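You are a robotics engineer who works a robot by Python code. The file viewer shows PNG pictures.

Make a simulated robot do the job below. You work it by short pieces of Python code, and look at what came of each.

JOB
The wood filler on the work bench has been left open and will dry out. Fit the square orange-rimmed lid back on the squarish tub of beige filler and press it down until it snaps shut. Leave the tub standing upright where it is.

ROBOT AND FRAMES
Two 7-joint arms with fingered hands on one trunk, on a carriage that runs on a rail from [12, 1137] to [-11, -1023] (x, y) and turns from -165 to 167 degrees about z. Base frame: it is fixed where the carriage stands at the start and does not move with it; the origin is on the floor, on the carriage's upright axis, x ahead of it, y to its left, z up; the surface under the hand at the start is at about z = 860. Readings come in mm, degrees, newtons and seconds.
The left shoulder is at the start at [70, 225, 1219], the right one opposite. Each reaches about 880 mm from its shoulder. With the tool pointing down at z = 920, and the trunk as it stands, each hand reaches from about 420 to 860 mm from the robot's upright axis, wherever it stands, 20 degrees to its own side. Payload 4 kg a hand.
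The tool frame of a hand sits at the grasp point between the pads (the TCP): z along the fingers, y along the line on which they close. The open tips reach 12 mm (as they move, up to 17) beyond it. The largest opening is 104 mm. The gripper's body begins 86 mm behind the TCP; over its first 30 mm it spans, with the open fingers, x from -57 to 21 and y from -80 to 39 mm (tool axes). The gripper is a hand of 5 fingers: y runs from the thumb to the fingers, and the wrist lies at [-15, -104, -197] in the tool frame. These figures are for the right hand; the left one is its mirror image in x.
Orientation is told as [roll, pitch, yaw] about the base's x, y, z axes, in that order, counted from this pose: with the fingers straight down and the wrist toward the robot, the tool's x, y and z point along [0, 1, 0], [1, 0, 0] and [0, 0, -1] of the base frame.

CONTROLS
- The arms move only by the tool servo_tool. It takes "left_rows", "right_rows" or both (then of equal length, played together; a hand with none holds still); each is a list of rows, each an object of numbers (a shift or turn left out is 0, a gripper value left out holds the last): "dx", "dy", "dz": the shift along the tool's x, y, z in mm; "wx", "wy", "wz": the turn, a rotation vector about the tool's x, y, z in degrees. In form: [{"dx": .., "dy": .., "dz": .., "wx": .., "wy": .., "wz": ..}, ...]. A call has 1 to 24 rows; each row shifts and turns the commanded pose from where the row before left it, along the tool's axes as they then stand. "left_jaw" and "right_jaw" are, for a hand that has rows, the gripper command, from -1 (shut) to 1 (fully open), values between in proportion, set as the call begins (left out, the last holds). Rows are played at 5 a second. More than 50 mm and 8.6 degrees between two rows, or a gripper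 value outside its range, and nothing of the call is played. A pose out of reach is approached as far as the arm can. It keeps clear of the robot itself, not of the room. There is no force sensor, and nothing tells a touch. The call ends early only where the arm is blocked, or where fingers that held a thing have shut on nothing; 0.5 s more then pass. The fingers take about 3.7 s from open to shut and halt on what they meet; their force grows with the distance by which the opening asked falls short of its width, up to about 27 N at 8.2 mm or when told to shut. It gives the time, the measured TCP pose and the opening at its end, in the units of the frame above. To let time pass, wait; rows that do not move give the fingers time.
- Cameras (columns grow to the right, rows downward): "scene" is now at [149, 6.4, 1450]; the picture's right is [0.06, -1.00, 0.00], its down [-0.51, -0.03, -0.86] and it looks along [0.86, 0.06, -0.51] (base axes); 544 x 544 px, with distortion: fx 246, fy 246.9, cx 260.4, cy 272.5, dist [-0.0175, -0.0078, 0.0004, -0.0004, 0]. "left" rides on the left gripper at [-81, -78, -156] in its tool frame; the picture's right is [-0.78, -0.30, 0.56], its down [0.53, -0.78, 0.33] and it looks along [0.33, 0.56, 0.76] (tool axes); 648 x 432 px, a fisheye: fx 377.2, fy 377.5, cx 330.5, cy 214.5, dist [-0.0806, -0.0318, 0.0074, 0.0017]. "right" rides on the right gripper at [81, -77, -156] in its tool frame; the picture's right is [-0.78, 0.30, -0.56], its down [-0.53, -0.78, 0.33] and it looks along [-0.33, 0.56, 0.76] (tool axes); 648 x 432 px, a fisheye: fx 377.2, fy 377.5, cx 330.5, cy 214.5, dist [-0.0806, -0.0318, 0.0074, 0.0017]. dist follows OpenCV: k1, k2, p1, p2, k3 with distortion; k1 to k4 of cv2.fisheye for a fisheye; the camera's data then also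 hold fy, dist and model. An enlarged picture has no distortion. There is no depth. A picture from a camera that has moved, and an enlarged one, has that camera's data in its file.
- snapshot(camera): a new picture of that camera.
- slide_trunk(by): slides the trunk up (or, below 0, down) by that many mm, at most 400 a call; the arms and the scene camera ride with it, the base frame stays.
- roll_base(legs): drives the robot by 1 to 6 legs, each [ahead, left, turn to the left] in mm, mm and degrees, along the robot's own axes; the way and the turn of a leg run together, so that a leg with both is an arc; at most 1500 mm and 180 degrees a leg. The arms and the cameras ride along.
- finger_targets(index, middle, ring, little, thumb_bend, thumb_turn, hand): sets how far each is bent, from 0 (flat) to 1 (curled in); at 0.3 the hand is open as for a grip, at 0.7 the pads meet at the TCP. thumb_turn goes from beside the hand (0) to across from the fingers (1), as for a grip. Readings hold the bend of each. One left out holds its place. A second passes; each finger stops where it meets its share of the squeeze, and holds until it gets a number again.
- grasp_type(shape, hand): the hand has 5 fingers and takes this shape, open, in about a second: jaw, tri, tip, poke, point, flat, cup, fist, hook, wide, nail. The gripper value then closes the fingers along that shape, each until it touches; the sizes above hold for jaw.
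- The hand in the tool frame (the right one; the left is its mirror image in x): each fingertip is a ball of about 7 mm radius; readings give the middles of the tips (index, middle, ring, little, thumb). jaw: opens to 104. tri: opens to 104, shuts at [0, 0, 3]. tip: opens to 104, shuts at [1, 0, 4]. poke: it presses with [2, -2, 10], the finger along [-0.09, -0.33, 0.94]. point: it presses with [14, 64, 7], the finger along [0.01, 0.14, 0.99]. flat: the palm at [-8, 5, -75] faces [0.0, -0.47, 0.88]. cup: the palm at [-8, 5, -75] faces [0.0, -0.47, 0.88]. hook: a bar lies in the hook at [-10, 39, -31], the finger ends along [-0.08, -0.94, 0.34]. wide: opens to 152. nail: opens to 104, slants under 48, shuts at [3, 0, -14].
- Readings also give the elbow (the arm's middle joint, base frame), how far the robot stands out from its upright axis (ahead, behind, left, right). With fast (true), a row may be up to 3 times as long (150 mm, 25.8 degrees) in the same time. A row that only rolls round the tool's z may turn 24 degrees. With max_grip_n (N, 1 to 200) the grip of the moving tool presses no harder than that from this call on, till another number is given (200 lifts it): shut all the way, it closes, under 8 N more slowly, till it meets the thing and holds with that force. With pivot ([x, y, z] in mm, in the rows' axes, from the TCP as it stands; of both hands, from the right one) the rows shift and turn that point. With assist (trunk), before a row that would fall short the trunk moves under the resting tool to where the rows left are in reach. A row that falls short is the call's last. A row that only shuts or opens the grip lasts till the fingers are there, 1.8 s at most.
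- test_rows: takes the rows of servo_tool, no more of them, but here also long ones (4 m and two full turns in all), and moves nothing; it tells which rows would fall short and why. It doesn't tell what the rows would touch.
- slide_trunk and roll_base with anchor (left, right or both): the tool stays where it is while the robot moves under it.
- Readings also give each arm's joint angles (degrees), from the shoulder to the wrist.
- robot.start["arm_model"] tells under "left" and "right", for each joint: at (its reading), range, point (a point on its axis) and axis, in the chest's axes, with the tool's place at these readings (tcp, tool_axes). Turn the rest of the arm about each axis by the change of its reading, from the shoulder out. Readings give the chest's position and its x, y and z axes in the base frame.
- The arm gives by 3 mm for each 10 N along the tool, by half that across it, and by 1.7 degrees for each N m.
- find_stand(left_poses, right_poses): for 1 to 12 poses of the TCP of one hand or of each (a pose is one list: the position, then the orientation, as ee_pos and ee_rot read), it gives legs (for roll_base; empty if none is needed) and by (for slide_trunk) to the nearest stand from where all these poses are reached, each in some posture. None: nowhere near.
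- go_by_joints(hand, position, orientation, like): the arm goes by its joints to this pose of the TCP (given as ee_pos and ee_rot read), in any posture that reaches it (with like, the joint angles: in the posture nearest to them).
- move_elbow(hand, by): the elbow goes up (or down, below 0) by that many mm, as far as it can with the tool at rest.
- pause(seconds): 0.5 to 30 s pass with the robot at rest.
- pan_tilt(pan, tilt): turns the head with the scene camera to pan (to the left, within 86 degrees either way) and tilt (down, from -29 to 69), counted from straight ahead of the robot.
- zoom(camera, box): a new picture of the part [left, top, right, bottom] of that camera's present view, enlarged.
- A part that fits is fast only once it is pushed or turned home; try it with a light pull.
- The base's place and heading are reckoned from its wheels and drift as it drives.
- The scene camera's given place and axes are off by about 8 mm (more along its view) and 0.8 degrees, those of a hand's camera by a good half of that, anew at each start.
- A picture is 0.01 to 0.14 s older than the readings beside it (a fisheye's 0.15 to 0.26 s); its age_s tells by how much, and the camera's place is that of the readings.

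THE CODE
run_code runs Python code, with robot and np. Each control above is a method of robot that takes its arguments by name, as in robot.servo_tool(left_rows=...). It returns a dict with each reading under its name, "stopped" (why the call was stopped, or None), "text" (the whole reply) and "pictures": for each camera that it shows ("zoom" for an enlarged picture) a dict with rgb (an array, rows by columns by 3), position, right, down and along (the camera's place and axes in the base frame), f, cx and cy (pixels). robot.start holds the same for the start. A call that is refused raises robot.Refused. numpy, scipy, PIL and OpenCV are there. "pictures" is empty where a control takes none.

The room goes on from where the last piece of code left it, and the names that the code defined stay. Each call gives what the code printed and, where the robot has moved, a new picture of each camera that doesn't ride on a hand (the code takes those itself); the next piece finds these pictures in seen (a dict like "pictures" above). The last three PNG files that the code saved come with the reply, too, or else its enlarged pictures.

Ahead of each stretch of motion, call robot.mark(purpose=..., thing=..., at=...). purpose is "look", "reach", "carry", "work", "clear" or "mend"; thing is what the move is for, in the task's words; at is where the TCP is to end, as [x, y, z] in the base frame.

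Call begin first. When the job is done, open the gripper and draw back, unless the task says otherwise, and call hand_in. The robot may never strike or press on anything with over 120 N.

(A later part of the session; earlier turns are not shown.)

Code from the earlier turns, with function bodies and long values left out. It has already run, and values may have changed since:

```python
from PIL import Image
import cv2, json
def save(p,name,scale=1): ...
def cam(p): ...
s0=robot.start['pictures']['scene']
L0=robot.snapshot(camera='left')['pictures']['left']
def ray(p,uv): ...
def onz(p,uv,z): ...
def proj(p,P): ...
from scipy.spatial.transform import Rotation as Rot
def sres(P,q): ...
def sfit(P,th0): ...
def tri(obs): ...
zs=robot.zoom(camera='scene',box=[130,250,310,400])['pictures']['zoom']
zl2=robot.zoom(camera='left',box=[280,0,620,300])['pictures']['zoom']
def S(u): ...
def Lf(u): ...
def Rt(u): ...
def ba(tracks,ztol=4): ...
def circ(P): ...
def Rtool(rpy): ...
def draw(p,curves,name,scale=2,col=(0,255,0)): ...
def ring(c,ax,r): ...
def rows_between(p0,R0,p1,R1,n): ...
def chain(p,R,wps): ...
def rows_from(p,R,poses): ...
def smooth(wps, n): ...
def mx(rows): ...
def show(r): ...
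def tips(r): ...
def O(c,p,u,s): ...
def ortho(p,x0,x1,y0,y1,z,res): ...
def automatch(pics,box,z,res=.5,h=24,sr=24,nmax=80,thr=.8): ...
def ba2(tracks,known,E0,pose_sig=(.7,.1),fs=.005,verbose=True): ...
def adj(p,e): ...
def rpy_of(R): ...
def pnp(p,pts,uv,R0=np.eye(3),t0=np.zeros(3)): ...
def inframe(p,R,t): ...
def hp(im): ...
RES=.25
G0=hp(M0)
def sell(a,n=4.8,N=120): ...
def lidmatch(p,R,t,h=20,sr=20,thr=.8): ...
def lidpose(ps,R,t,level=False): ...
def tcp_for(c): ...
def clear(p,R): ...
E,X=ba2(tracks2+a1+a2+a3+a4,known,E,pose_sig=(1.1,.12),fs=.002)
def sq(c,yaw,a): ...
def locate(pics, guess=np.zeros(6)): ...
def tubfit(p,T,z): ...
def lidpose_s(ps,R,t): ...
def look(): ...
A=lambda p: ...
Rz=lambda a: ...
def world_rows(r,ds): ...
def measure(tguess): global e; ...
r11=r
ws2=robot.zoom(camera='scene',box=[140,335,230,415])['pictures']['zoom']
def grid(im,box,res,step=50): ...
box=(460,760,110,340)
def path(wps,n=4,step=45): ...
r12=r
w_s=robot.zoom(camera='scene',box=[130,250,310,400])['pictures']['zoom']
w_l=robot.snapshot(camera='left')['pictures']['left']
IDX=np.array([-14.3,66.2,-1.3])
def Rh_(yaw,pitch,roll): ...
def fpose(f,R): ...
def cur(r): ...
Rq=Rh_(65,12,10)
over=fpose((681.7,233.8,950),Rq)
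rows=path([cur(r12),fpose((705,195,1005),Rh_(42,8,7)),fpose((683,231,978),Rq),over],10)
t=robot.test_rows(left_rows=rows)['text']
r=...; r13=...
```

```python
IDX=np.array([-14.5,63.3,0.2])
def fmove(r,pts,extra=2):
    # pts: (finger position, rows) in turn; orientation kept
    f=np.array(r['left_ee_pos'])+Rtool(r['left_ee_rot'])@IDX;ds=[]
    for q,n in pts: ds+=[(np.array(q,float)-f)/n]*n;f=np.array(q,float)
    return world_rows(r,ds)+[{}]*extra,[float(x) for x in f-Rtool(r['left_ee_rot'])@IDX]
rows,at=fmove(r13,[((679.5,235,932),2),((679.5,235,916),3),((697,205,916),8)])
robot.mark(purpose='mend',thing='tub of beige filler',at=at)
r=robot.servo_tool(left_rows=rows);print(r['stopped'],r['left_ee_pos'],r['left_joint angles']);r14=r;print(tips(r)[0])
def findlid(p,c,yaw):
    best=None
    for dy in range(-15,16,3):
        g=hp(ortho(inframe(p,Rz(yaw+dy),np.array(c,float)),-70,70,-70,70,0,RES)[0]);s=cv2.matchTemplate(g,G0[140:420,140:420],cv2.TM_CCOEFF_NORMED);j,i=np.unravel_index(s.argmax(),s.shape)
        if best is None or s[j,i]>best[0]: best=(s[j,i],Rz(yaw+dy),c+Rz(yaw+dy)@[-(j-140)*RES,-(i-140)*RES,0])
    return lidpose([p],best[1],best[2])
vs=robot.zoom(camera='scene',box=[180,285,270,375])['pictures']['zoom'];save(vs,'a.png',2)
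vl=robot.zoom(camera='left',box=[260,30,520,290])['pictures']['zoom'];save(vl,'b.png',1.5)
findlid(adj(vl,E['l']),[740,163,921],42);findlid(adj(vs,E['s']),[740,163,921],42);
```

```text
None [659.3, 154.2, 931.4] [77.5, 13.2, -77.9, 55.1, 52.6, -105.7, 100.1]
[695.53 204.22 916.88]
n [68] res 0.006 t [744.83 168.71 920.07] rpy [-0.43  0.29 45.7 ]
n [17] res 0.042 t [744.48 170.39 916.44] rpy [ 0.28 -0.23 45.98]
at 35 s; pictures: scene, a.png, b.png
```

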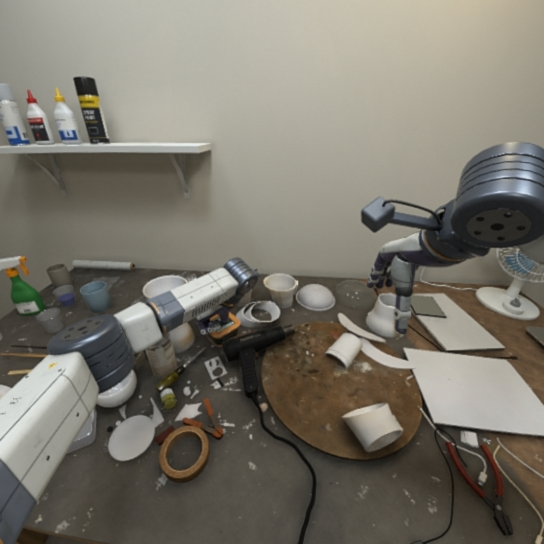

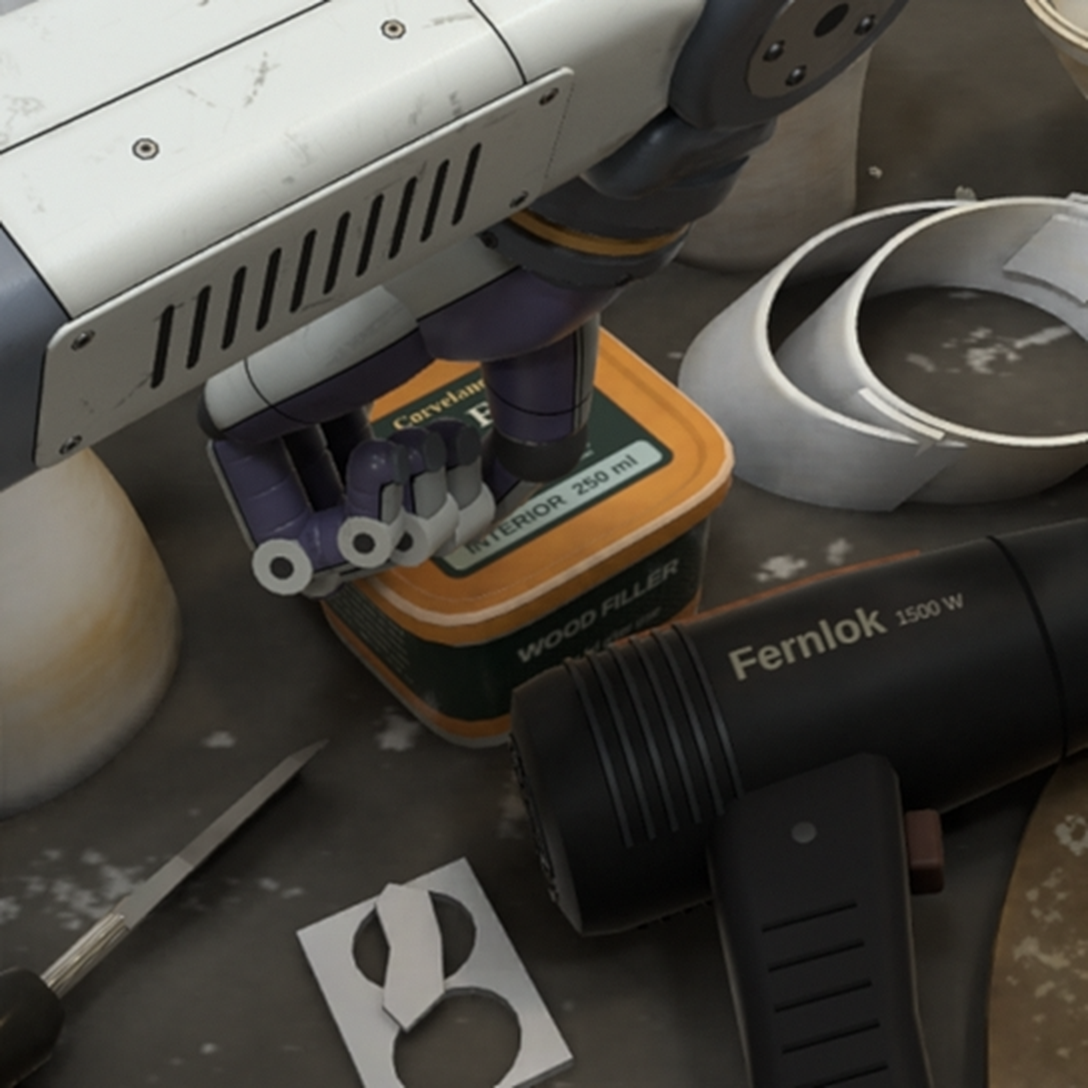

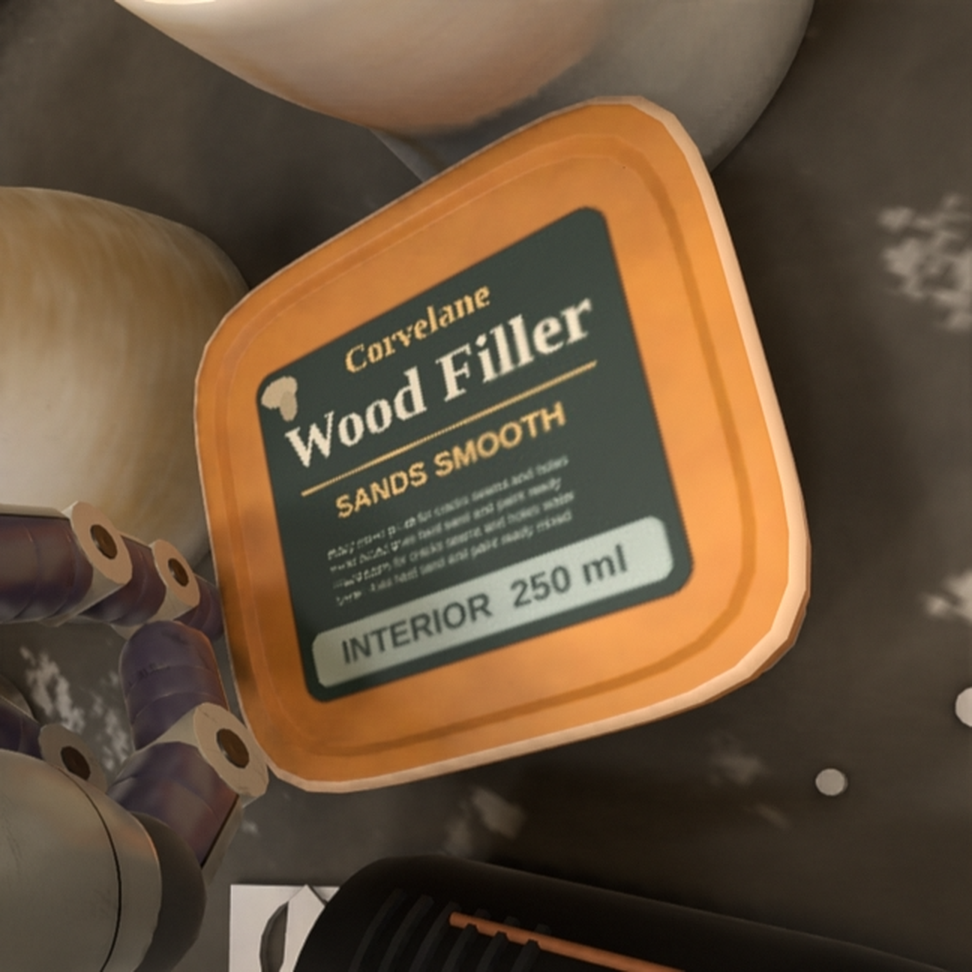

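```python
f=tips(r14)[0]
rows,at=fmove(r14,[(f+[10.2,-14.6,0],5),(f+[5,-9,6],2)],extra=0)
robot.mark(purpose='mend',thing='tub of beige filler',at=at)
r=robot.servo_tool(left_rows=rows);print(r['stopped'],tips(r)[0])
Rc=Rh_(58,4,0)
over=fpose((508,288,975),Rc)
rows=path([cur(r),fpose((690,200,965),Rq),fpose((590,215,990),Rh_(60,6,3)),fpose((525,255,985),Rc),over],12)
t=robot.test_rows(left_rows=rows)['text'];print(t)
if t.startswith('every'):
    robot.mark(purpose='mend',thing='chisel',at=[float(x) for x in over[0]])
    r=robot.servo_tool(left_rows=rows);print(r['stopped'])
    r=robot.finger_targets(thumb_bend=0.05,thumb_turn=1,hand='left');show(r);r15=r;print(tips(r))
    vs=robot.zoom(camera='scene',box=[188,285,268,365])['pictures']['zoom'];findlid(adj(vs,E['s']),[753,156,918],48)
    save(robot.zoom(camera='scene',box=[70,260,290,480])['pictures']['zoom'],'a.png',2)
    w_l=robot.snapshot(camera='left')['pictures']['left'];save(w_l,'b.png',2)
```

```text
None [699.63 195.42 925.18]
every row is in reach
left fingertips at the last pose, as now bent (base frame): [[507.0, 286.0, 975.0], [452.0, 244.0, 1037.0], [438.0, 250.0, 1043.0], [428.0, 256.0, 1047.0], [495.0, 259.0, 1004.0]]
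None
stopped None
clock 40.5
left_ee_pos [461.3, 241.6, 978.7]
left_ee_rot [-0.1, 4.0, 58.2]
left_grip_width 115.4
left_shape fingers
left_bend [0.29, 1.0, 1.0, 1.0, 0.2, 0.97]
left_fingertips [[-13.9, 61.9, -0.7], [10.8, -7.1, -56.7], [25.5, -9.1, -62.6], [36.7, -10.3, -66.2], [-3.1, -67.9, -1.1]]
left_joint angles [97.3, 49.7, -105.5, 125.9, 64.2, -102.3, 133.5]
left_elbow [303.0, 472.8, 1244.7]
chest position [0.6, -0.4, 1219.4]
[[ 505.68  286.8   975.1 ]
 [ 450.39  244.68 1035.74]
 [ 437.05  251.09 1041.74]
 [ 427.03  256.19 1045.39]
 [ 428.28  182.47  984.54]]
n [68] res 0.015 t [754.94 160.05 917.23] rpy [ 0.14 -0.09 50.37]
at 40 s; pictures: scene, a.png, b.png
```

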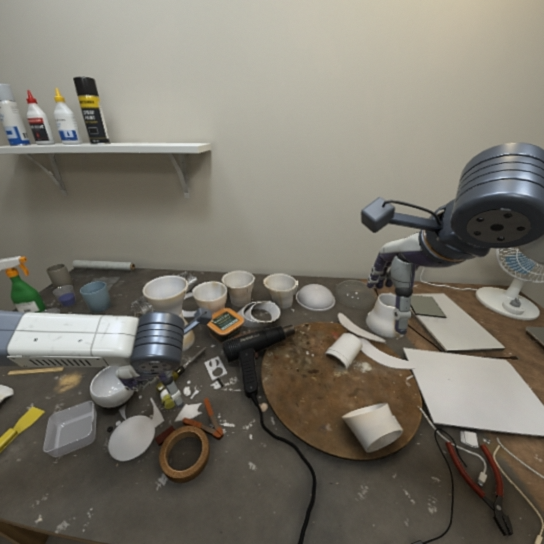

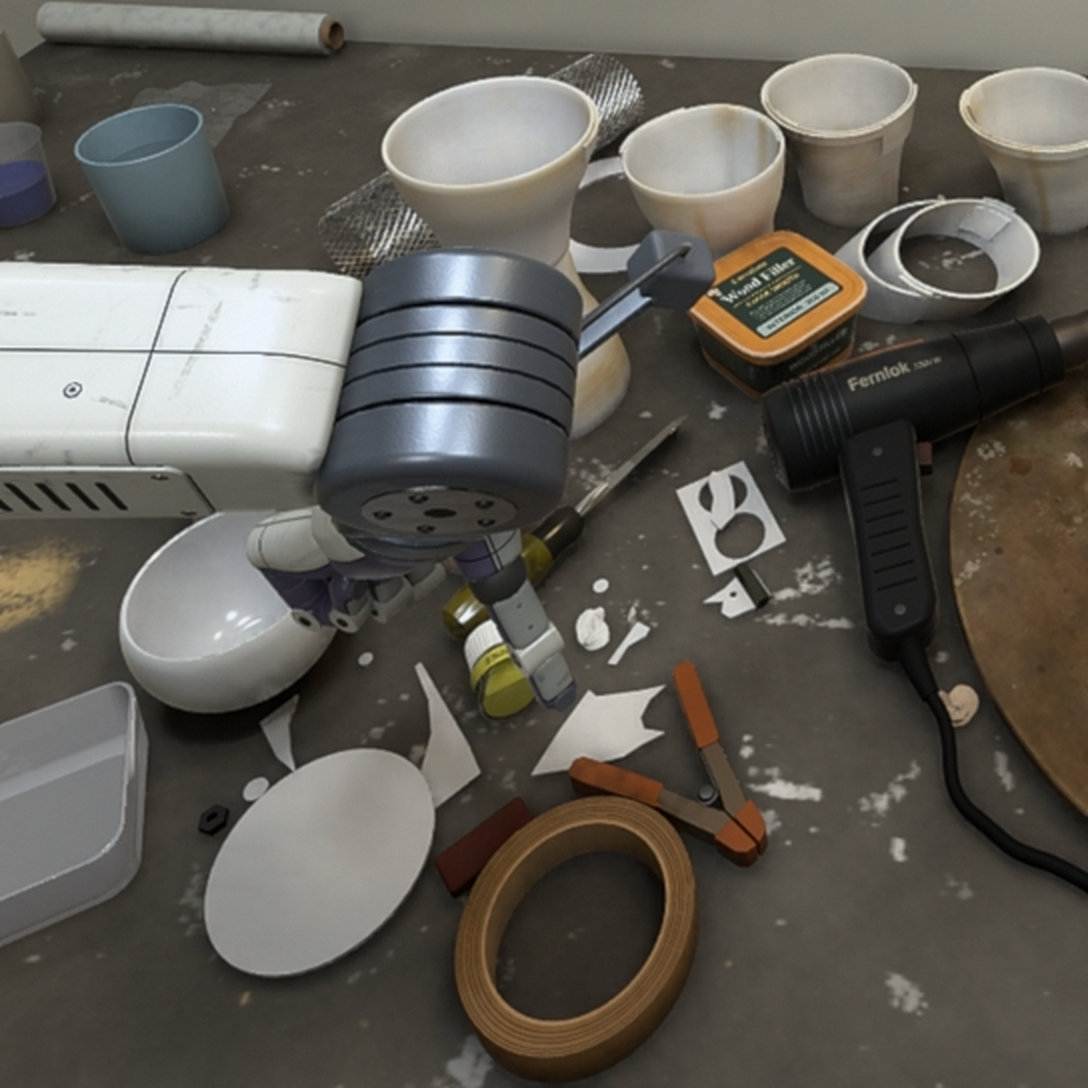

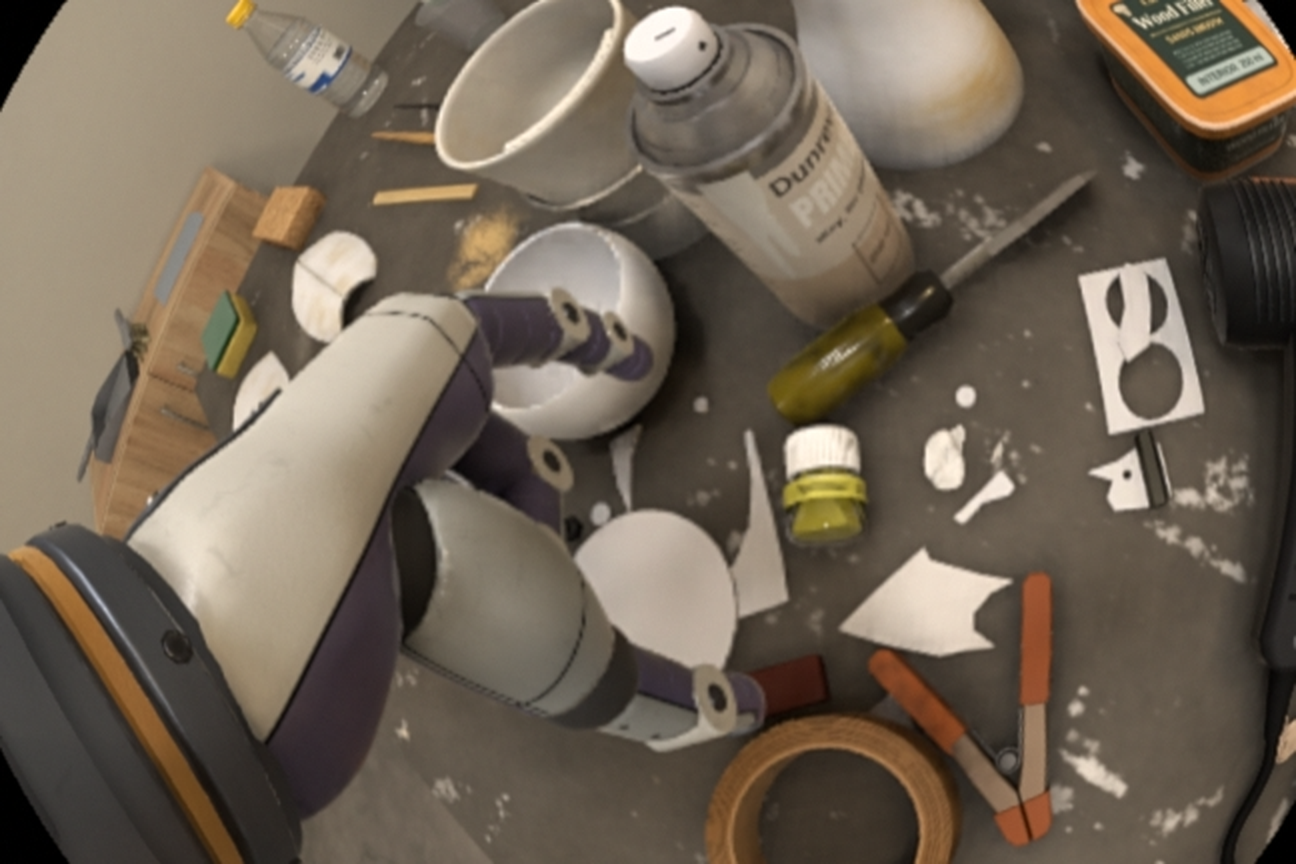

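```python
zc=robot.zoom(camera='left',box=[360,70,570,290])['pictures']['zoom'];save(zc,'a.png',1.7)
zc2=robot.zoom(camera='left',box=[330,60,620,370])['pictures']['zoom']
e=locate([zc2]);print(A(zc2)['position']-adj(zc2,E['l'])['position'])
box=(440,720,130,360)
Image.fromarray(np.hstack([grid(ortho(p,*box,879,.35)[0],box,.35) for p in (adj(zl2,E['l']),A(zc2))])).save('b.png')
Image.fromarray(np.hstack([grid(ortho(p,470,570,205,305,890,.2)[0],(470,570,205,305),.2) for p in (adj(zl2,E['l']),adj(zs,E['s']),adj(ws2,E['s']))])).save('c.png')
print('bowl',tri([(adj(L0,E['l']),(615/1.5,532/1.5)),(adj(s0,E['s']),(110,381))]))
```

```text
pnp 40 [ 0.47  2.42 -1.37 -0.07 -0.67  0.16] 0.10116259316331444
[-1.87 -2.09  0.17]
bowl (array([504.68, 390.75, 928.62]), [2.6, 2.6])
at 40 s; pictures: a.png, b.png, c.png
```

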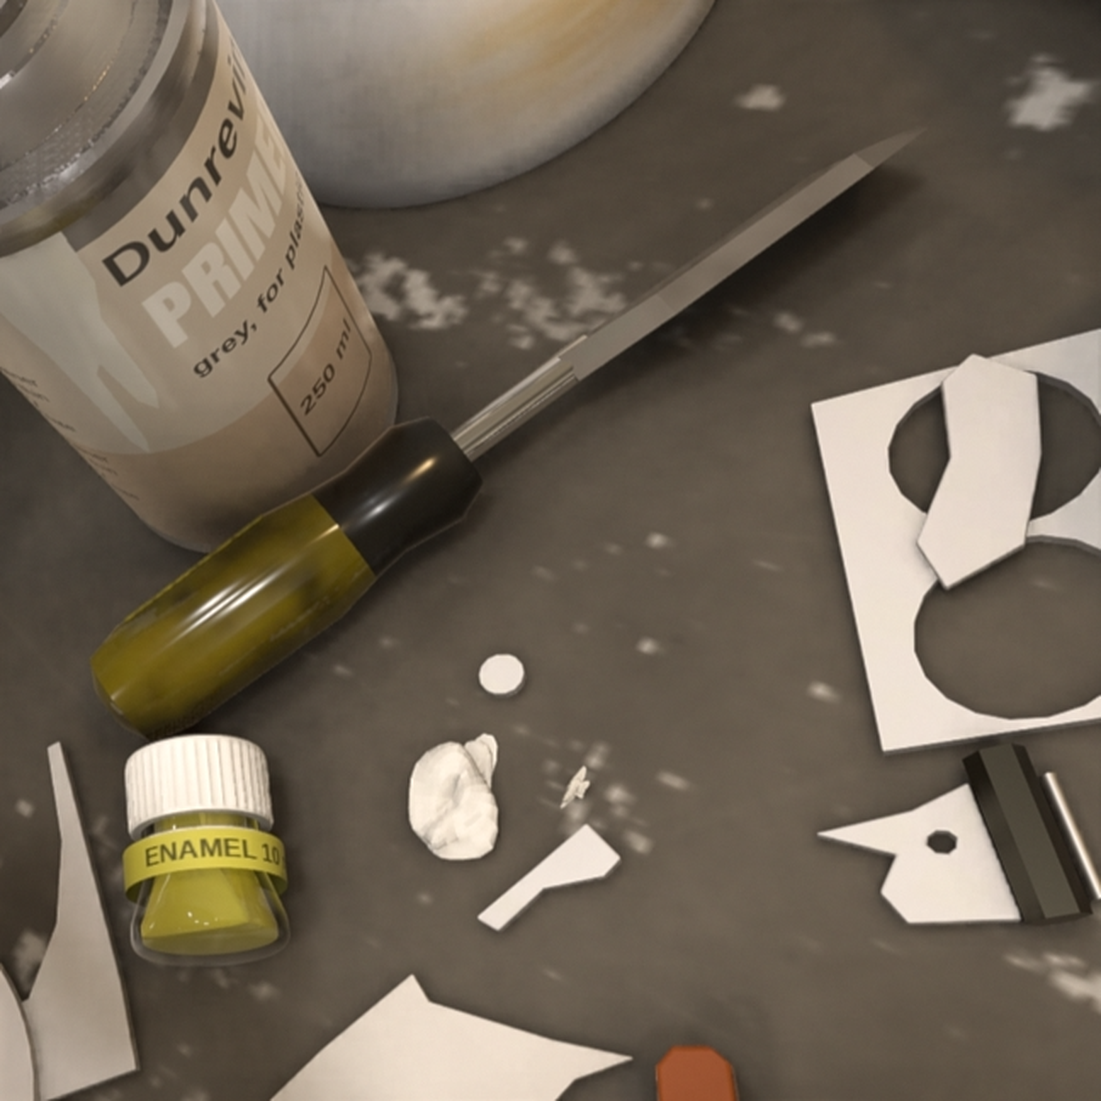

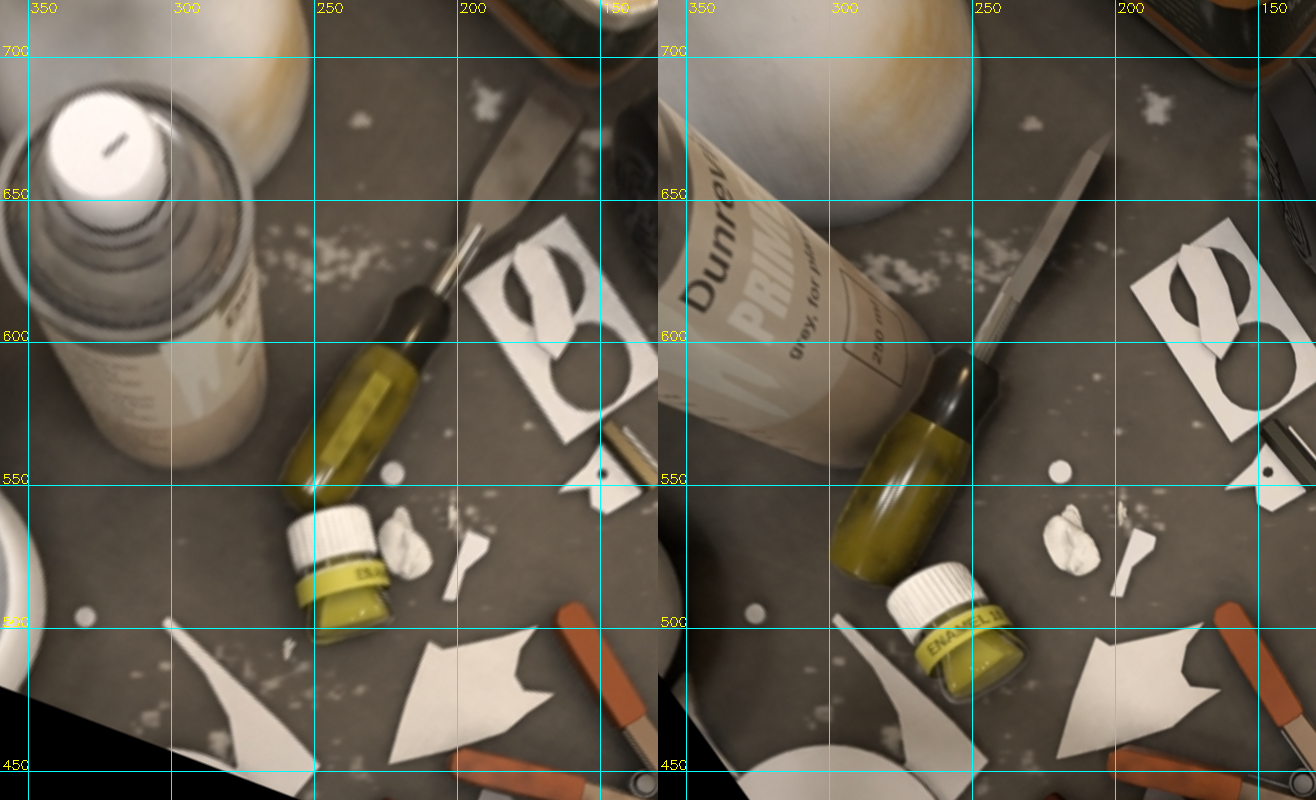

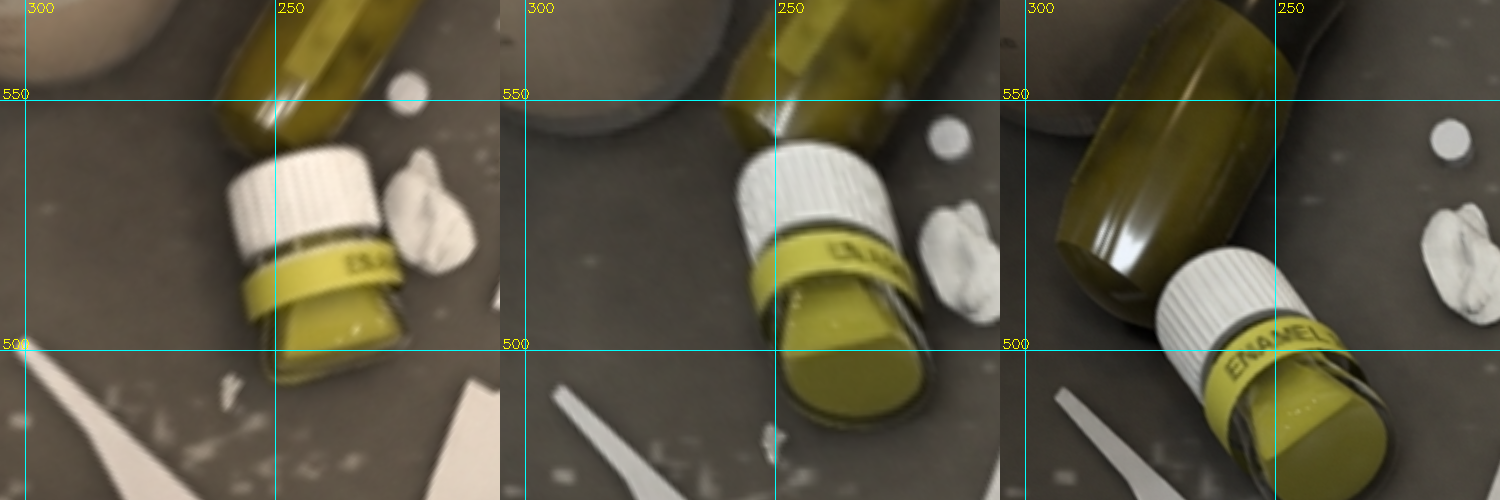

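```python
u=(np.array([(112,703),(467,447)])+.5)/1.7-.5
for nm,p in (('world',A(zc)),('hand',adj(zc,E['l']))): P=onz(p,u,879);print(nm,P,np.degrees(np.arctan2(*(P[1]-P[0])[1::-1])))
ax=(P[1]-P[0])/np.linalg.norm(P[1]-P[0]);butt=(P[0]+onz(A(zc),u,879)[0])/2
IDX=np.array([-14.3,62.6,-0.2]);Rc=Rh_(58,7,-8)
over=fpose(butt-17*ax+[0,0,26],Rc)
rows=path([cur(r15),over],7)
robot.mark(purpose='mend',thing='chisel',at=[float(x) for x in over[0]])
r=robot.servo_tool(left_rows=rows+[{}]);show(r);r16=r;print(tips(r))
def hand_view(r,name='a.png',box=(270,60,560,400)):
    p=robot.zoom(camera='left',box=list(box))['pictures']['zoom'];t=tips(r)
    draw(adj(p,E['l']),[ring(x,x-p['position'],7) for x in t[[0,4]]]+[[x,[x[0],x[1],879]] for x in t[[0,4]]],name,1.6);return p
p=hand_view(r)
```

```text
world [[518.33 290.04 879.  ]
 [595.33 247.02 879.  ]] -29.192959936592192
hand [[522.22 288.66 879.  ]
 [599.1  246.13 879.  ]] -28.95083199741581
stopped None
clock 42.5
left_ee_pos [460.5, 250.3, 909.5]
left_ee_rot [-8.2, 6.7, 56.8]
left_grip_width 125.2
left_shape fingers
left_bend [0.29, 1.0, 1.0, 1.0, 0.07, 0.96]
left_fingertips [[-13.9, 61.9, -0.7], [10.8, -7.1, -56.7], [25.5, -9.1, -62.6], [36.7, -10.3, -66.2], [-0.9, -77.3, -6.8]]
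left_joint angles [89.3, 55.8, -110.5, 127.8, 49.2, -89.7, 138.0]
left_elbow [275.4, 496.5, 1210.2]
left joints allow a turn about the tool's z of [90.0, -50.0]
chest position [-0.1, 0.7, 1218.9]
[[505.76 294.52 904.94]
 [444.41 260.01 964.54]
 [430.69 267.14 968.49]
 [420.45 272.69 970.58]
 [418.83 186.77 925.33]]
at 43 s; pictures: scene, a.png
```

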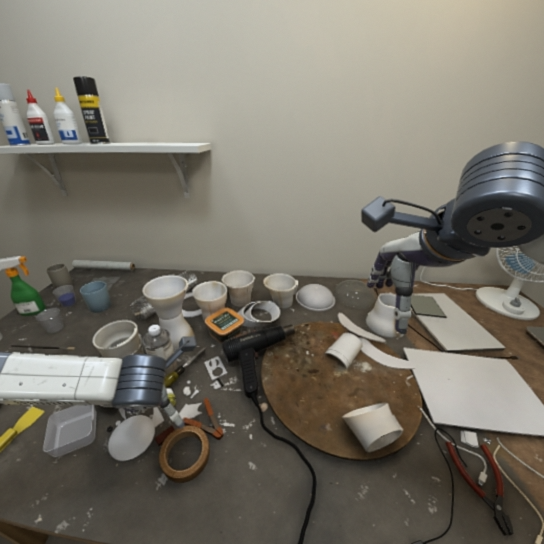

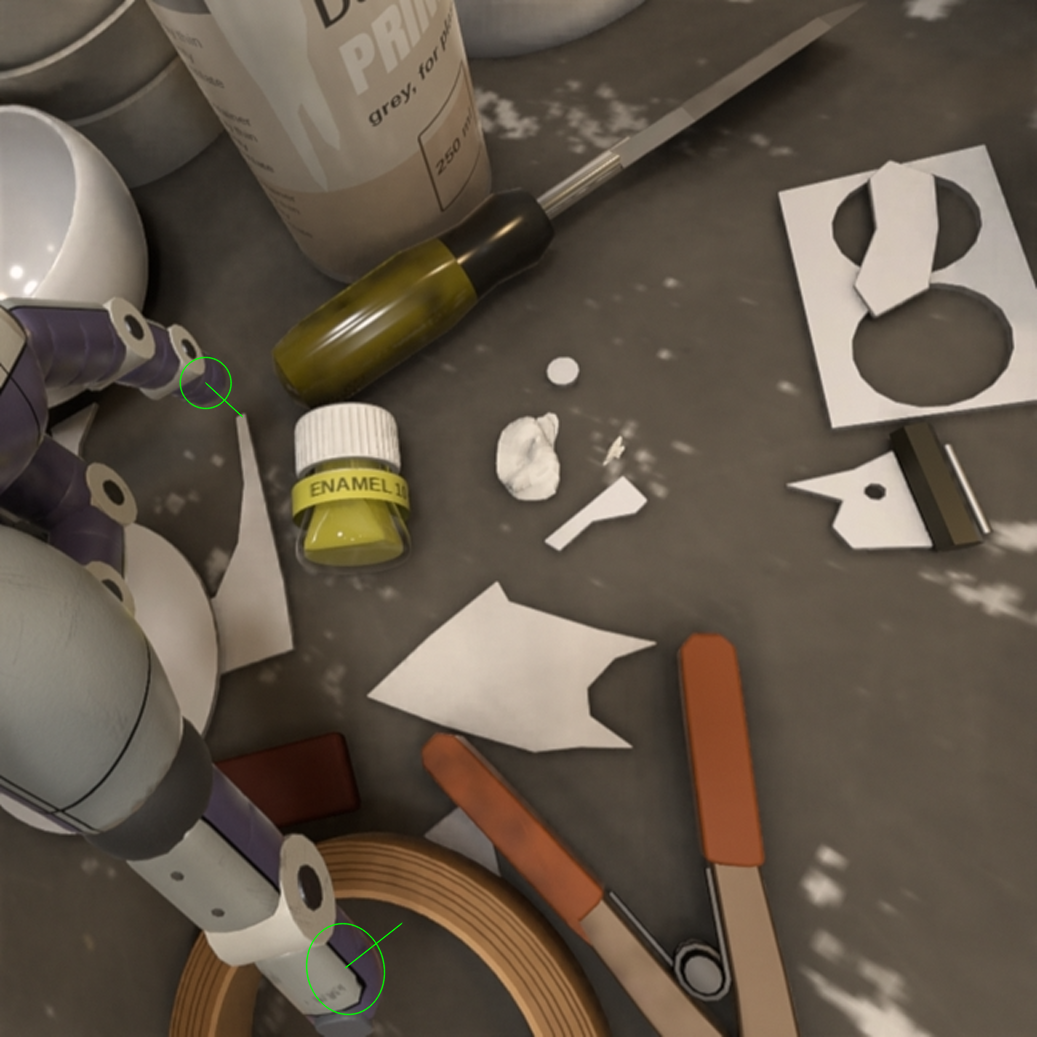

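```python
Rc=Rh_(58,11,-9)
f0=butt-14*ax+[0,0,1];f1=butt+16*ax+[0,0,1]
rows=path([cur(r16),fpose(f0,Rc)],5)+path([fpose(f0,Rc),fpose(f1,Rc)],9)+[{},{}]
robot.mark(purpose='mend',thing='chisel',at=[float(x) for x in fpose(f1,Rc)[0]])
r=robot.servo_tool(left_rows=rows);print(r['stopped'],tips(r)[[0,4]]);r17=r
p=hand_view(r,box=(270,40,570,380))
Image.fromarray(np.hstack([grid(ortho(q,*box,879,.35)[0],box,.35) for q in (adj(zl2,E['l']),A(p))])).save('b.png')
```

```text
None [[532.87 283.75 883.37]
 [446.16 178.2  913.78]]
at 46 s; pictures: scene, a.png, b.png
```

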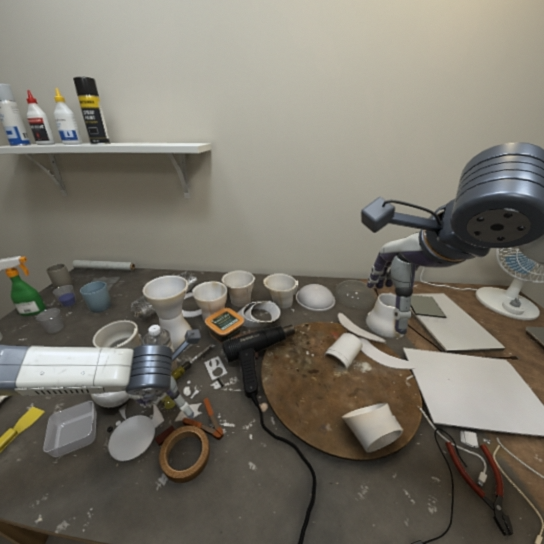

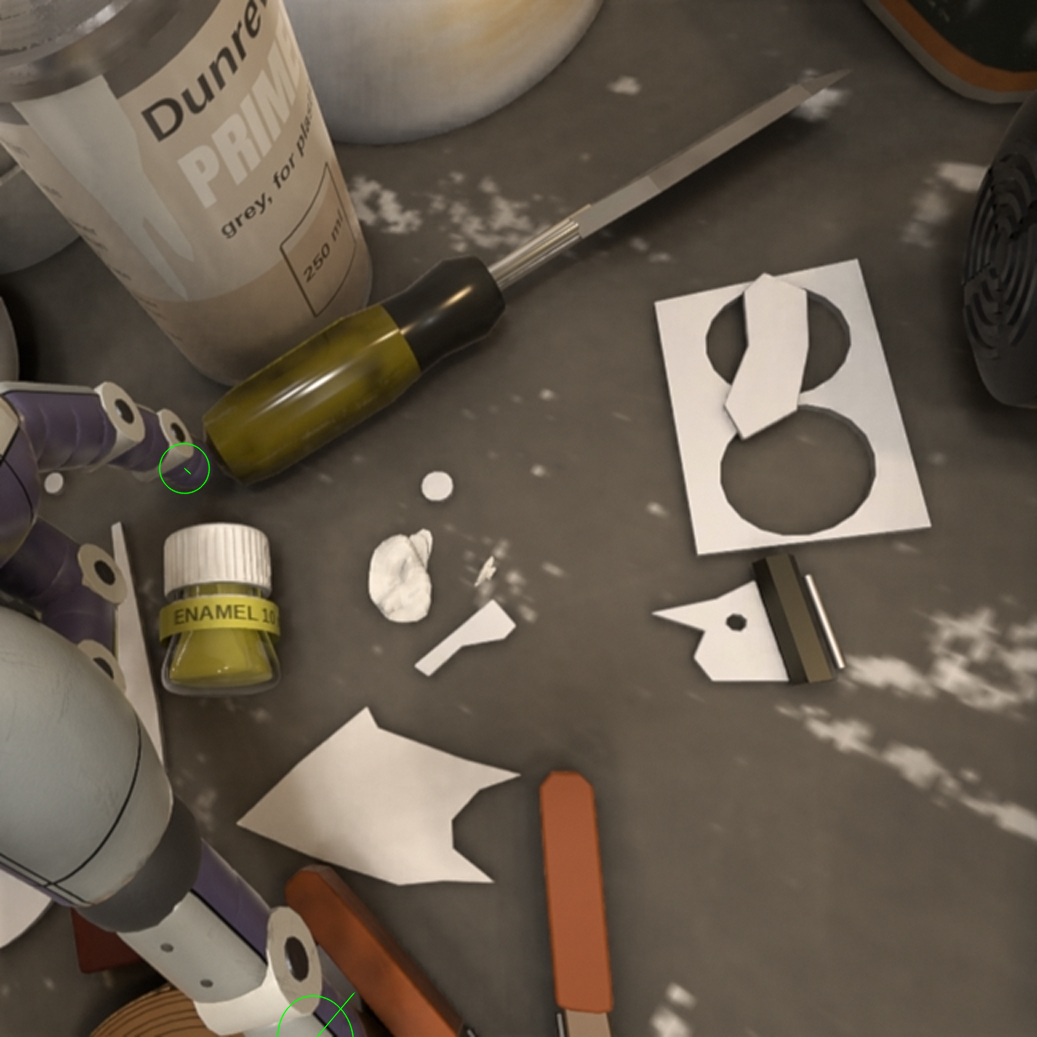

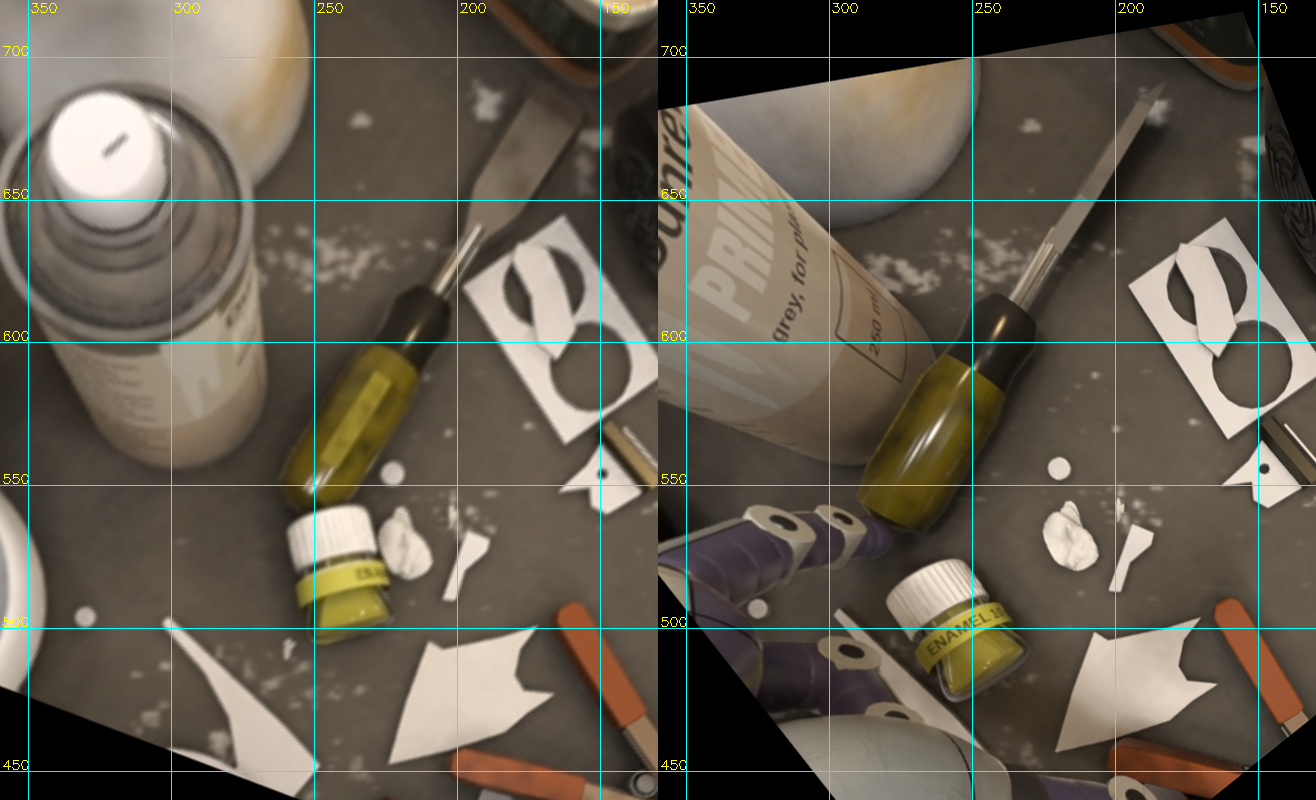

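```python
ax=np.array([.857,-.515,0]);lat=np.array([.515,.857,0])
f=tips(r17)[0];Rn=Rtool(r17['left_ee_rot']);Rd=Rh_(59,-2,0)
pa=fpose(f+16*ax+[0,0,-1],Rn);pb=fpose(np.array([552,271,913])+45*ax+1*lat,Rd)
rows=path([cur(r17),pa],5)+path([pa,fpose(f+9*ax+[0,0,8],Rn),fpose(f+12*ax-6*lat+[0,0,32],Rh_(59,3,-5)),pb],10)+[{},{}]
t=robot.test_rows(left_rows=rows)['text'];print(t);assert t.startswith('every')
robot.mark(purpose='mend',thing='chisel',at=[float(x) for x in pb[0]])
r=robot.servo_tool(left_rows=rows);print(r['stopped'],tips(r)[[0,4]]);r18=r
p=hand_view(r,box=(270,40,570,380))
e=locate([p,robot.zoom(camera='left',box=[380,120,600,400])['pictures']['zoom']],e)
def to_world(x,p):
    a,b=adj(p,E['l']),A(p);M=lambda q:np.stack([q['right'],q['down'],q['along']],1)
    return b['position']+M(b)@np.linalg.solve(M(a),x-a['position'])
def tip_by_cam(p,tip):
    # nominal mount: tool axes from the camera's own data
    C=np.stack([L0['right'],L0['down'],L0['along']],1);Ct=Rtool((0,0,0)).T@C
    Rt_=np.stack([p['right'],p['down'],p['along']],1)@Ct.T
    return to_world(p['position']+Rt_@(tip-np.array([-81,-77.6,-156])),p)
print(tip_by_cam(p,IDX))
Image.fromarray(np.hstack([grid(ortho(q,*box,879,.35)[0],box,.35) for q in (adj(zl2,E['l']),A(p))])).save('b.png')
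```

```text
every row is in reach
left fingertips at the last pose, as now bent (base frame): [[591.0, 248.0, 911.0], [534.0, 199.0, 966.0], [520.0, 205.0, 972.0], [509.0, 210.0, 976.0], [508.0, 135.0, 913.0]]
None [[590.51 247.92 911.12]
 [507.03 135.63 912.87]]
pnp 52 [-0.43  4.9   0.87  0.13 -0.61  0.03] 0.10471401010782966
[585.97 249.31 911.51]
at 49 s; pictures: scene, a.png, b.png
```

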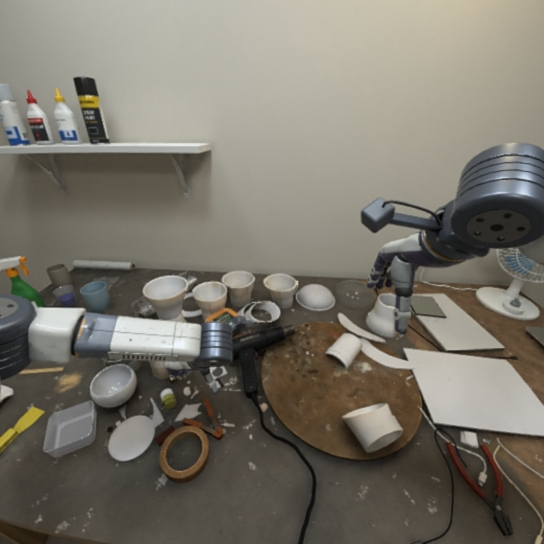

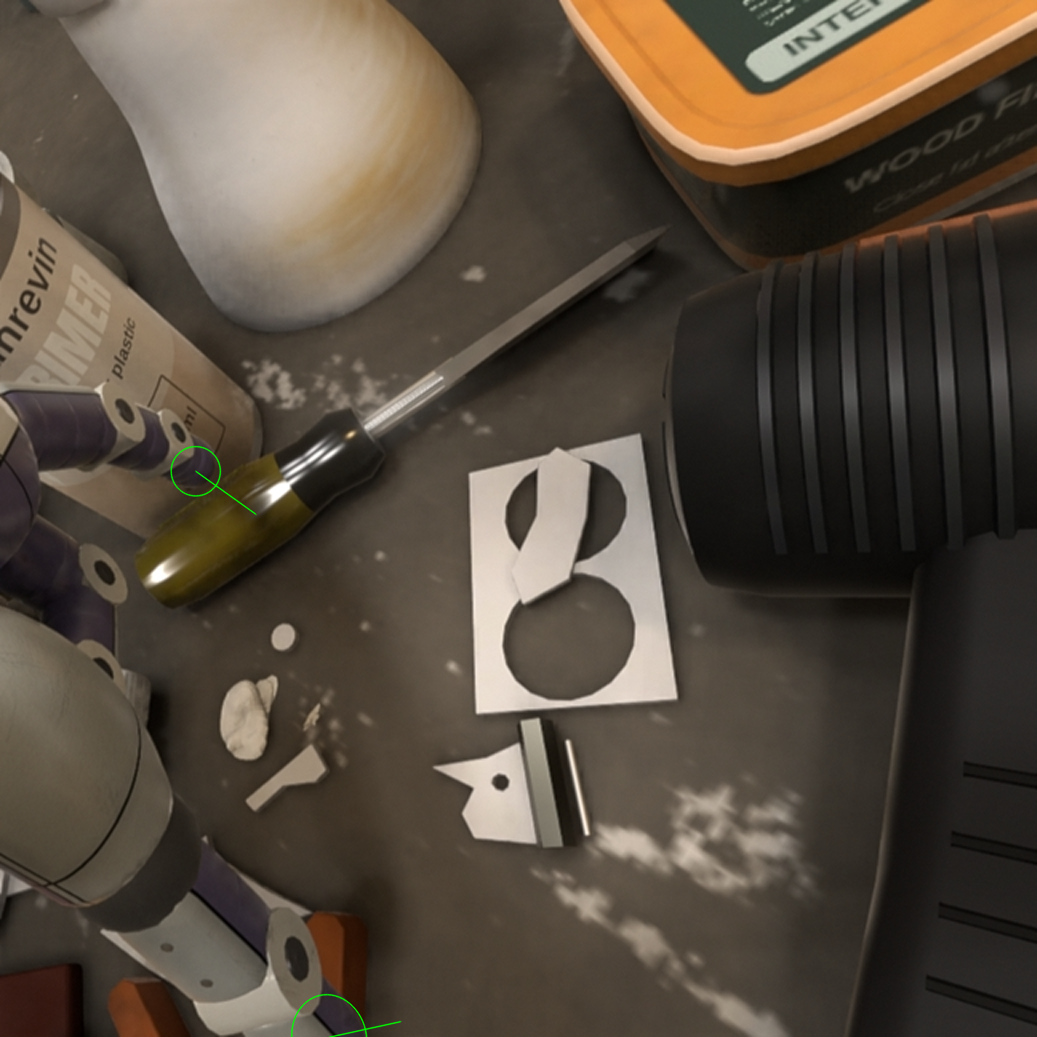

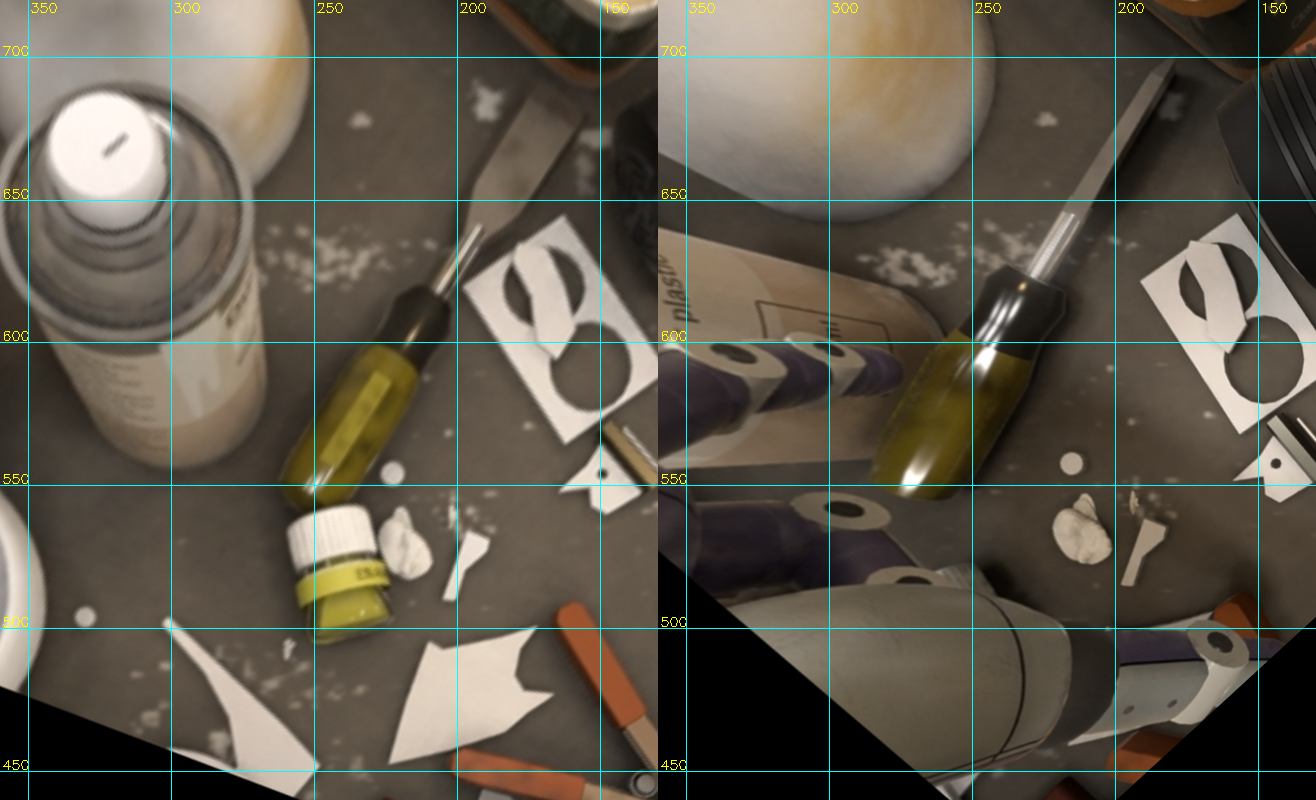

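```python
def roll_pts(c,R,th,latv,n,pre):
    dphi=np.radians(th)*R/(R+7);out=[]
    for k in np.linspace(0,1,n+1):
        ph=(k-.5)*dphi;out.append(c-latv*(R*np.radians(th)*k+(R+7)*np.sin(ph))+[0,0,(R+7)*np.cos(ph)-pre])
    return np.array(out)
f=tip_by_cam(p,IDX);pts=roll_pts(np.array([586,249.6,879])+3*ax,14.5,57,lat,8,1.6)
W=np.vstack([f,pts[0]+[0,0,7],pts[0]+[0,0,3],pts[0]+[0,0,1],pts[0],pts,pts[-1],pts[-1]])
robot.mark(purpose='mend',thing='chisel',at=[float(x) for x in np.array(r18['left_ee_pos'])+pts[-1]-f])
r=robot.servo_tool(left_rows=world_rows(r18,np.diff(W,axis=0)));print(r['stopped'],tips(r)[[0,4]]);r19=r
p=hand_view(r,box=(270,40,570,380));print(tip_by_cam(p,IDX))
Image.fromarray(np.hstack([grid(ortho(q,*box,879,.35)[0],box,.35) for q in (adj(zl2,E['l']),A(p))])).save('b.png')
```

```text
None [[583.31 228.02 897.04]
 [499.82 115.73 898.77]]
[577.02 229.37 895.8 ]
at 52 s; pictures: scene, a.png, b.png
```

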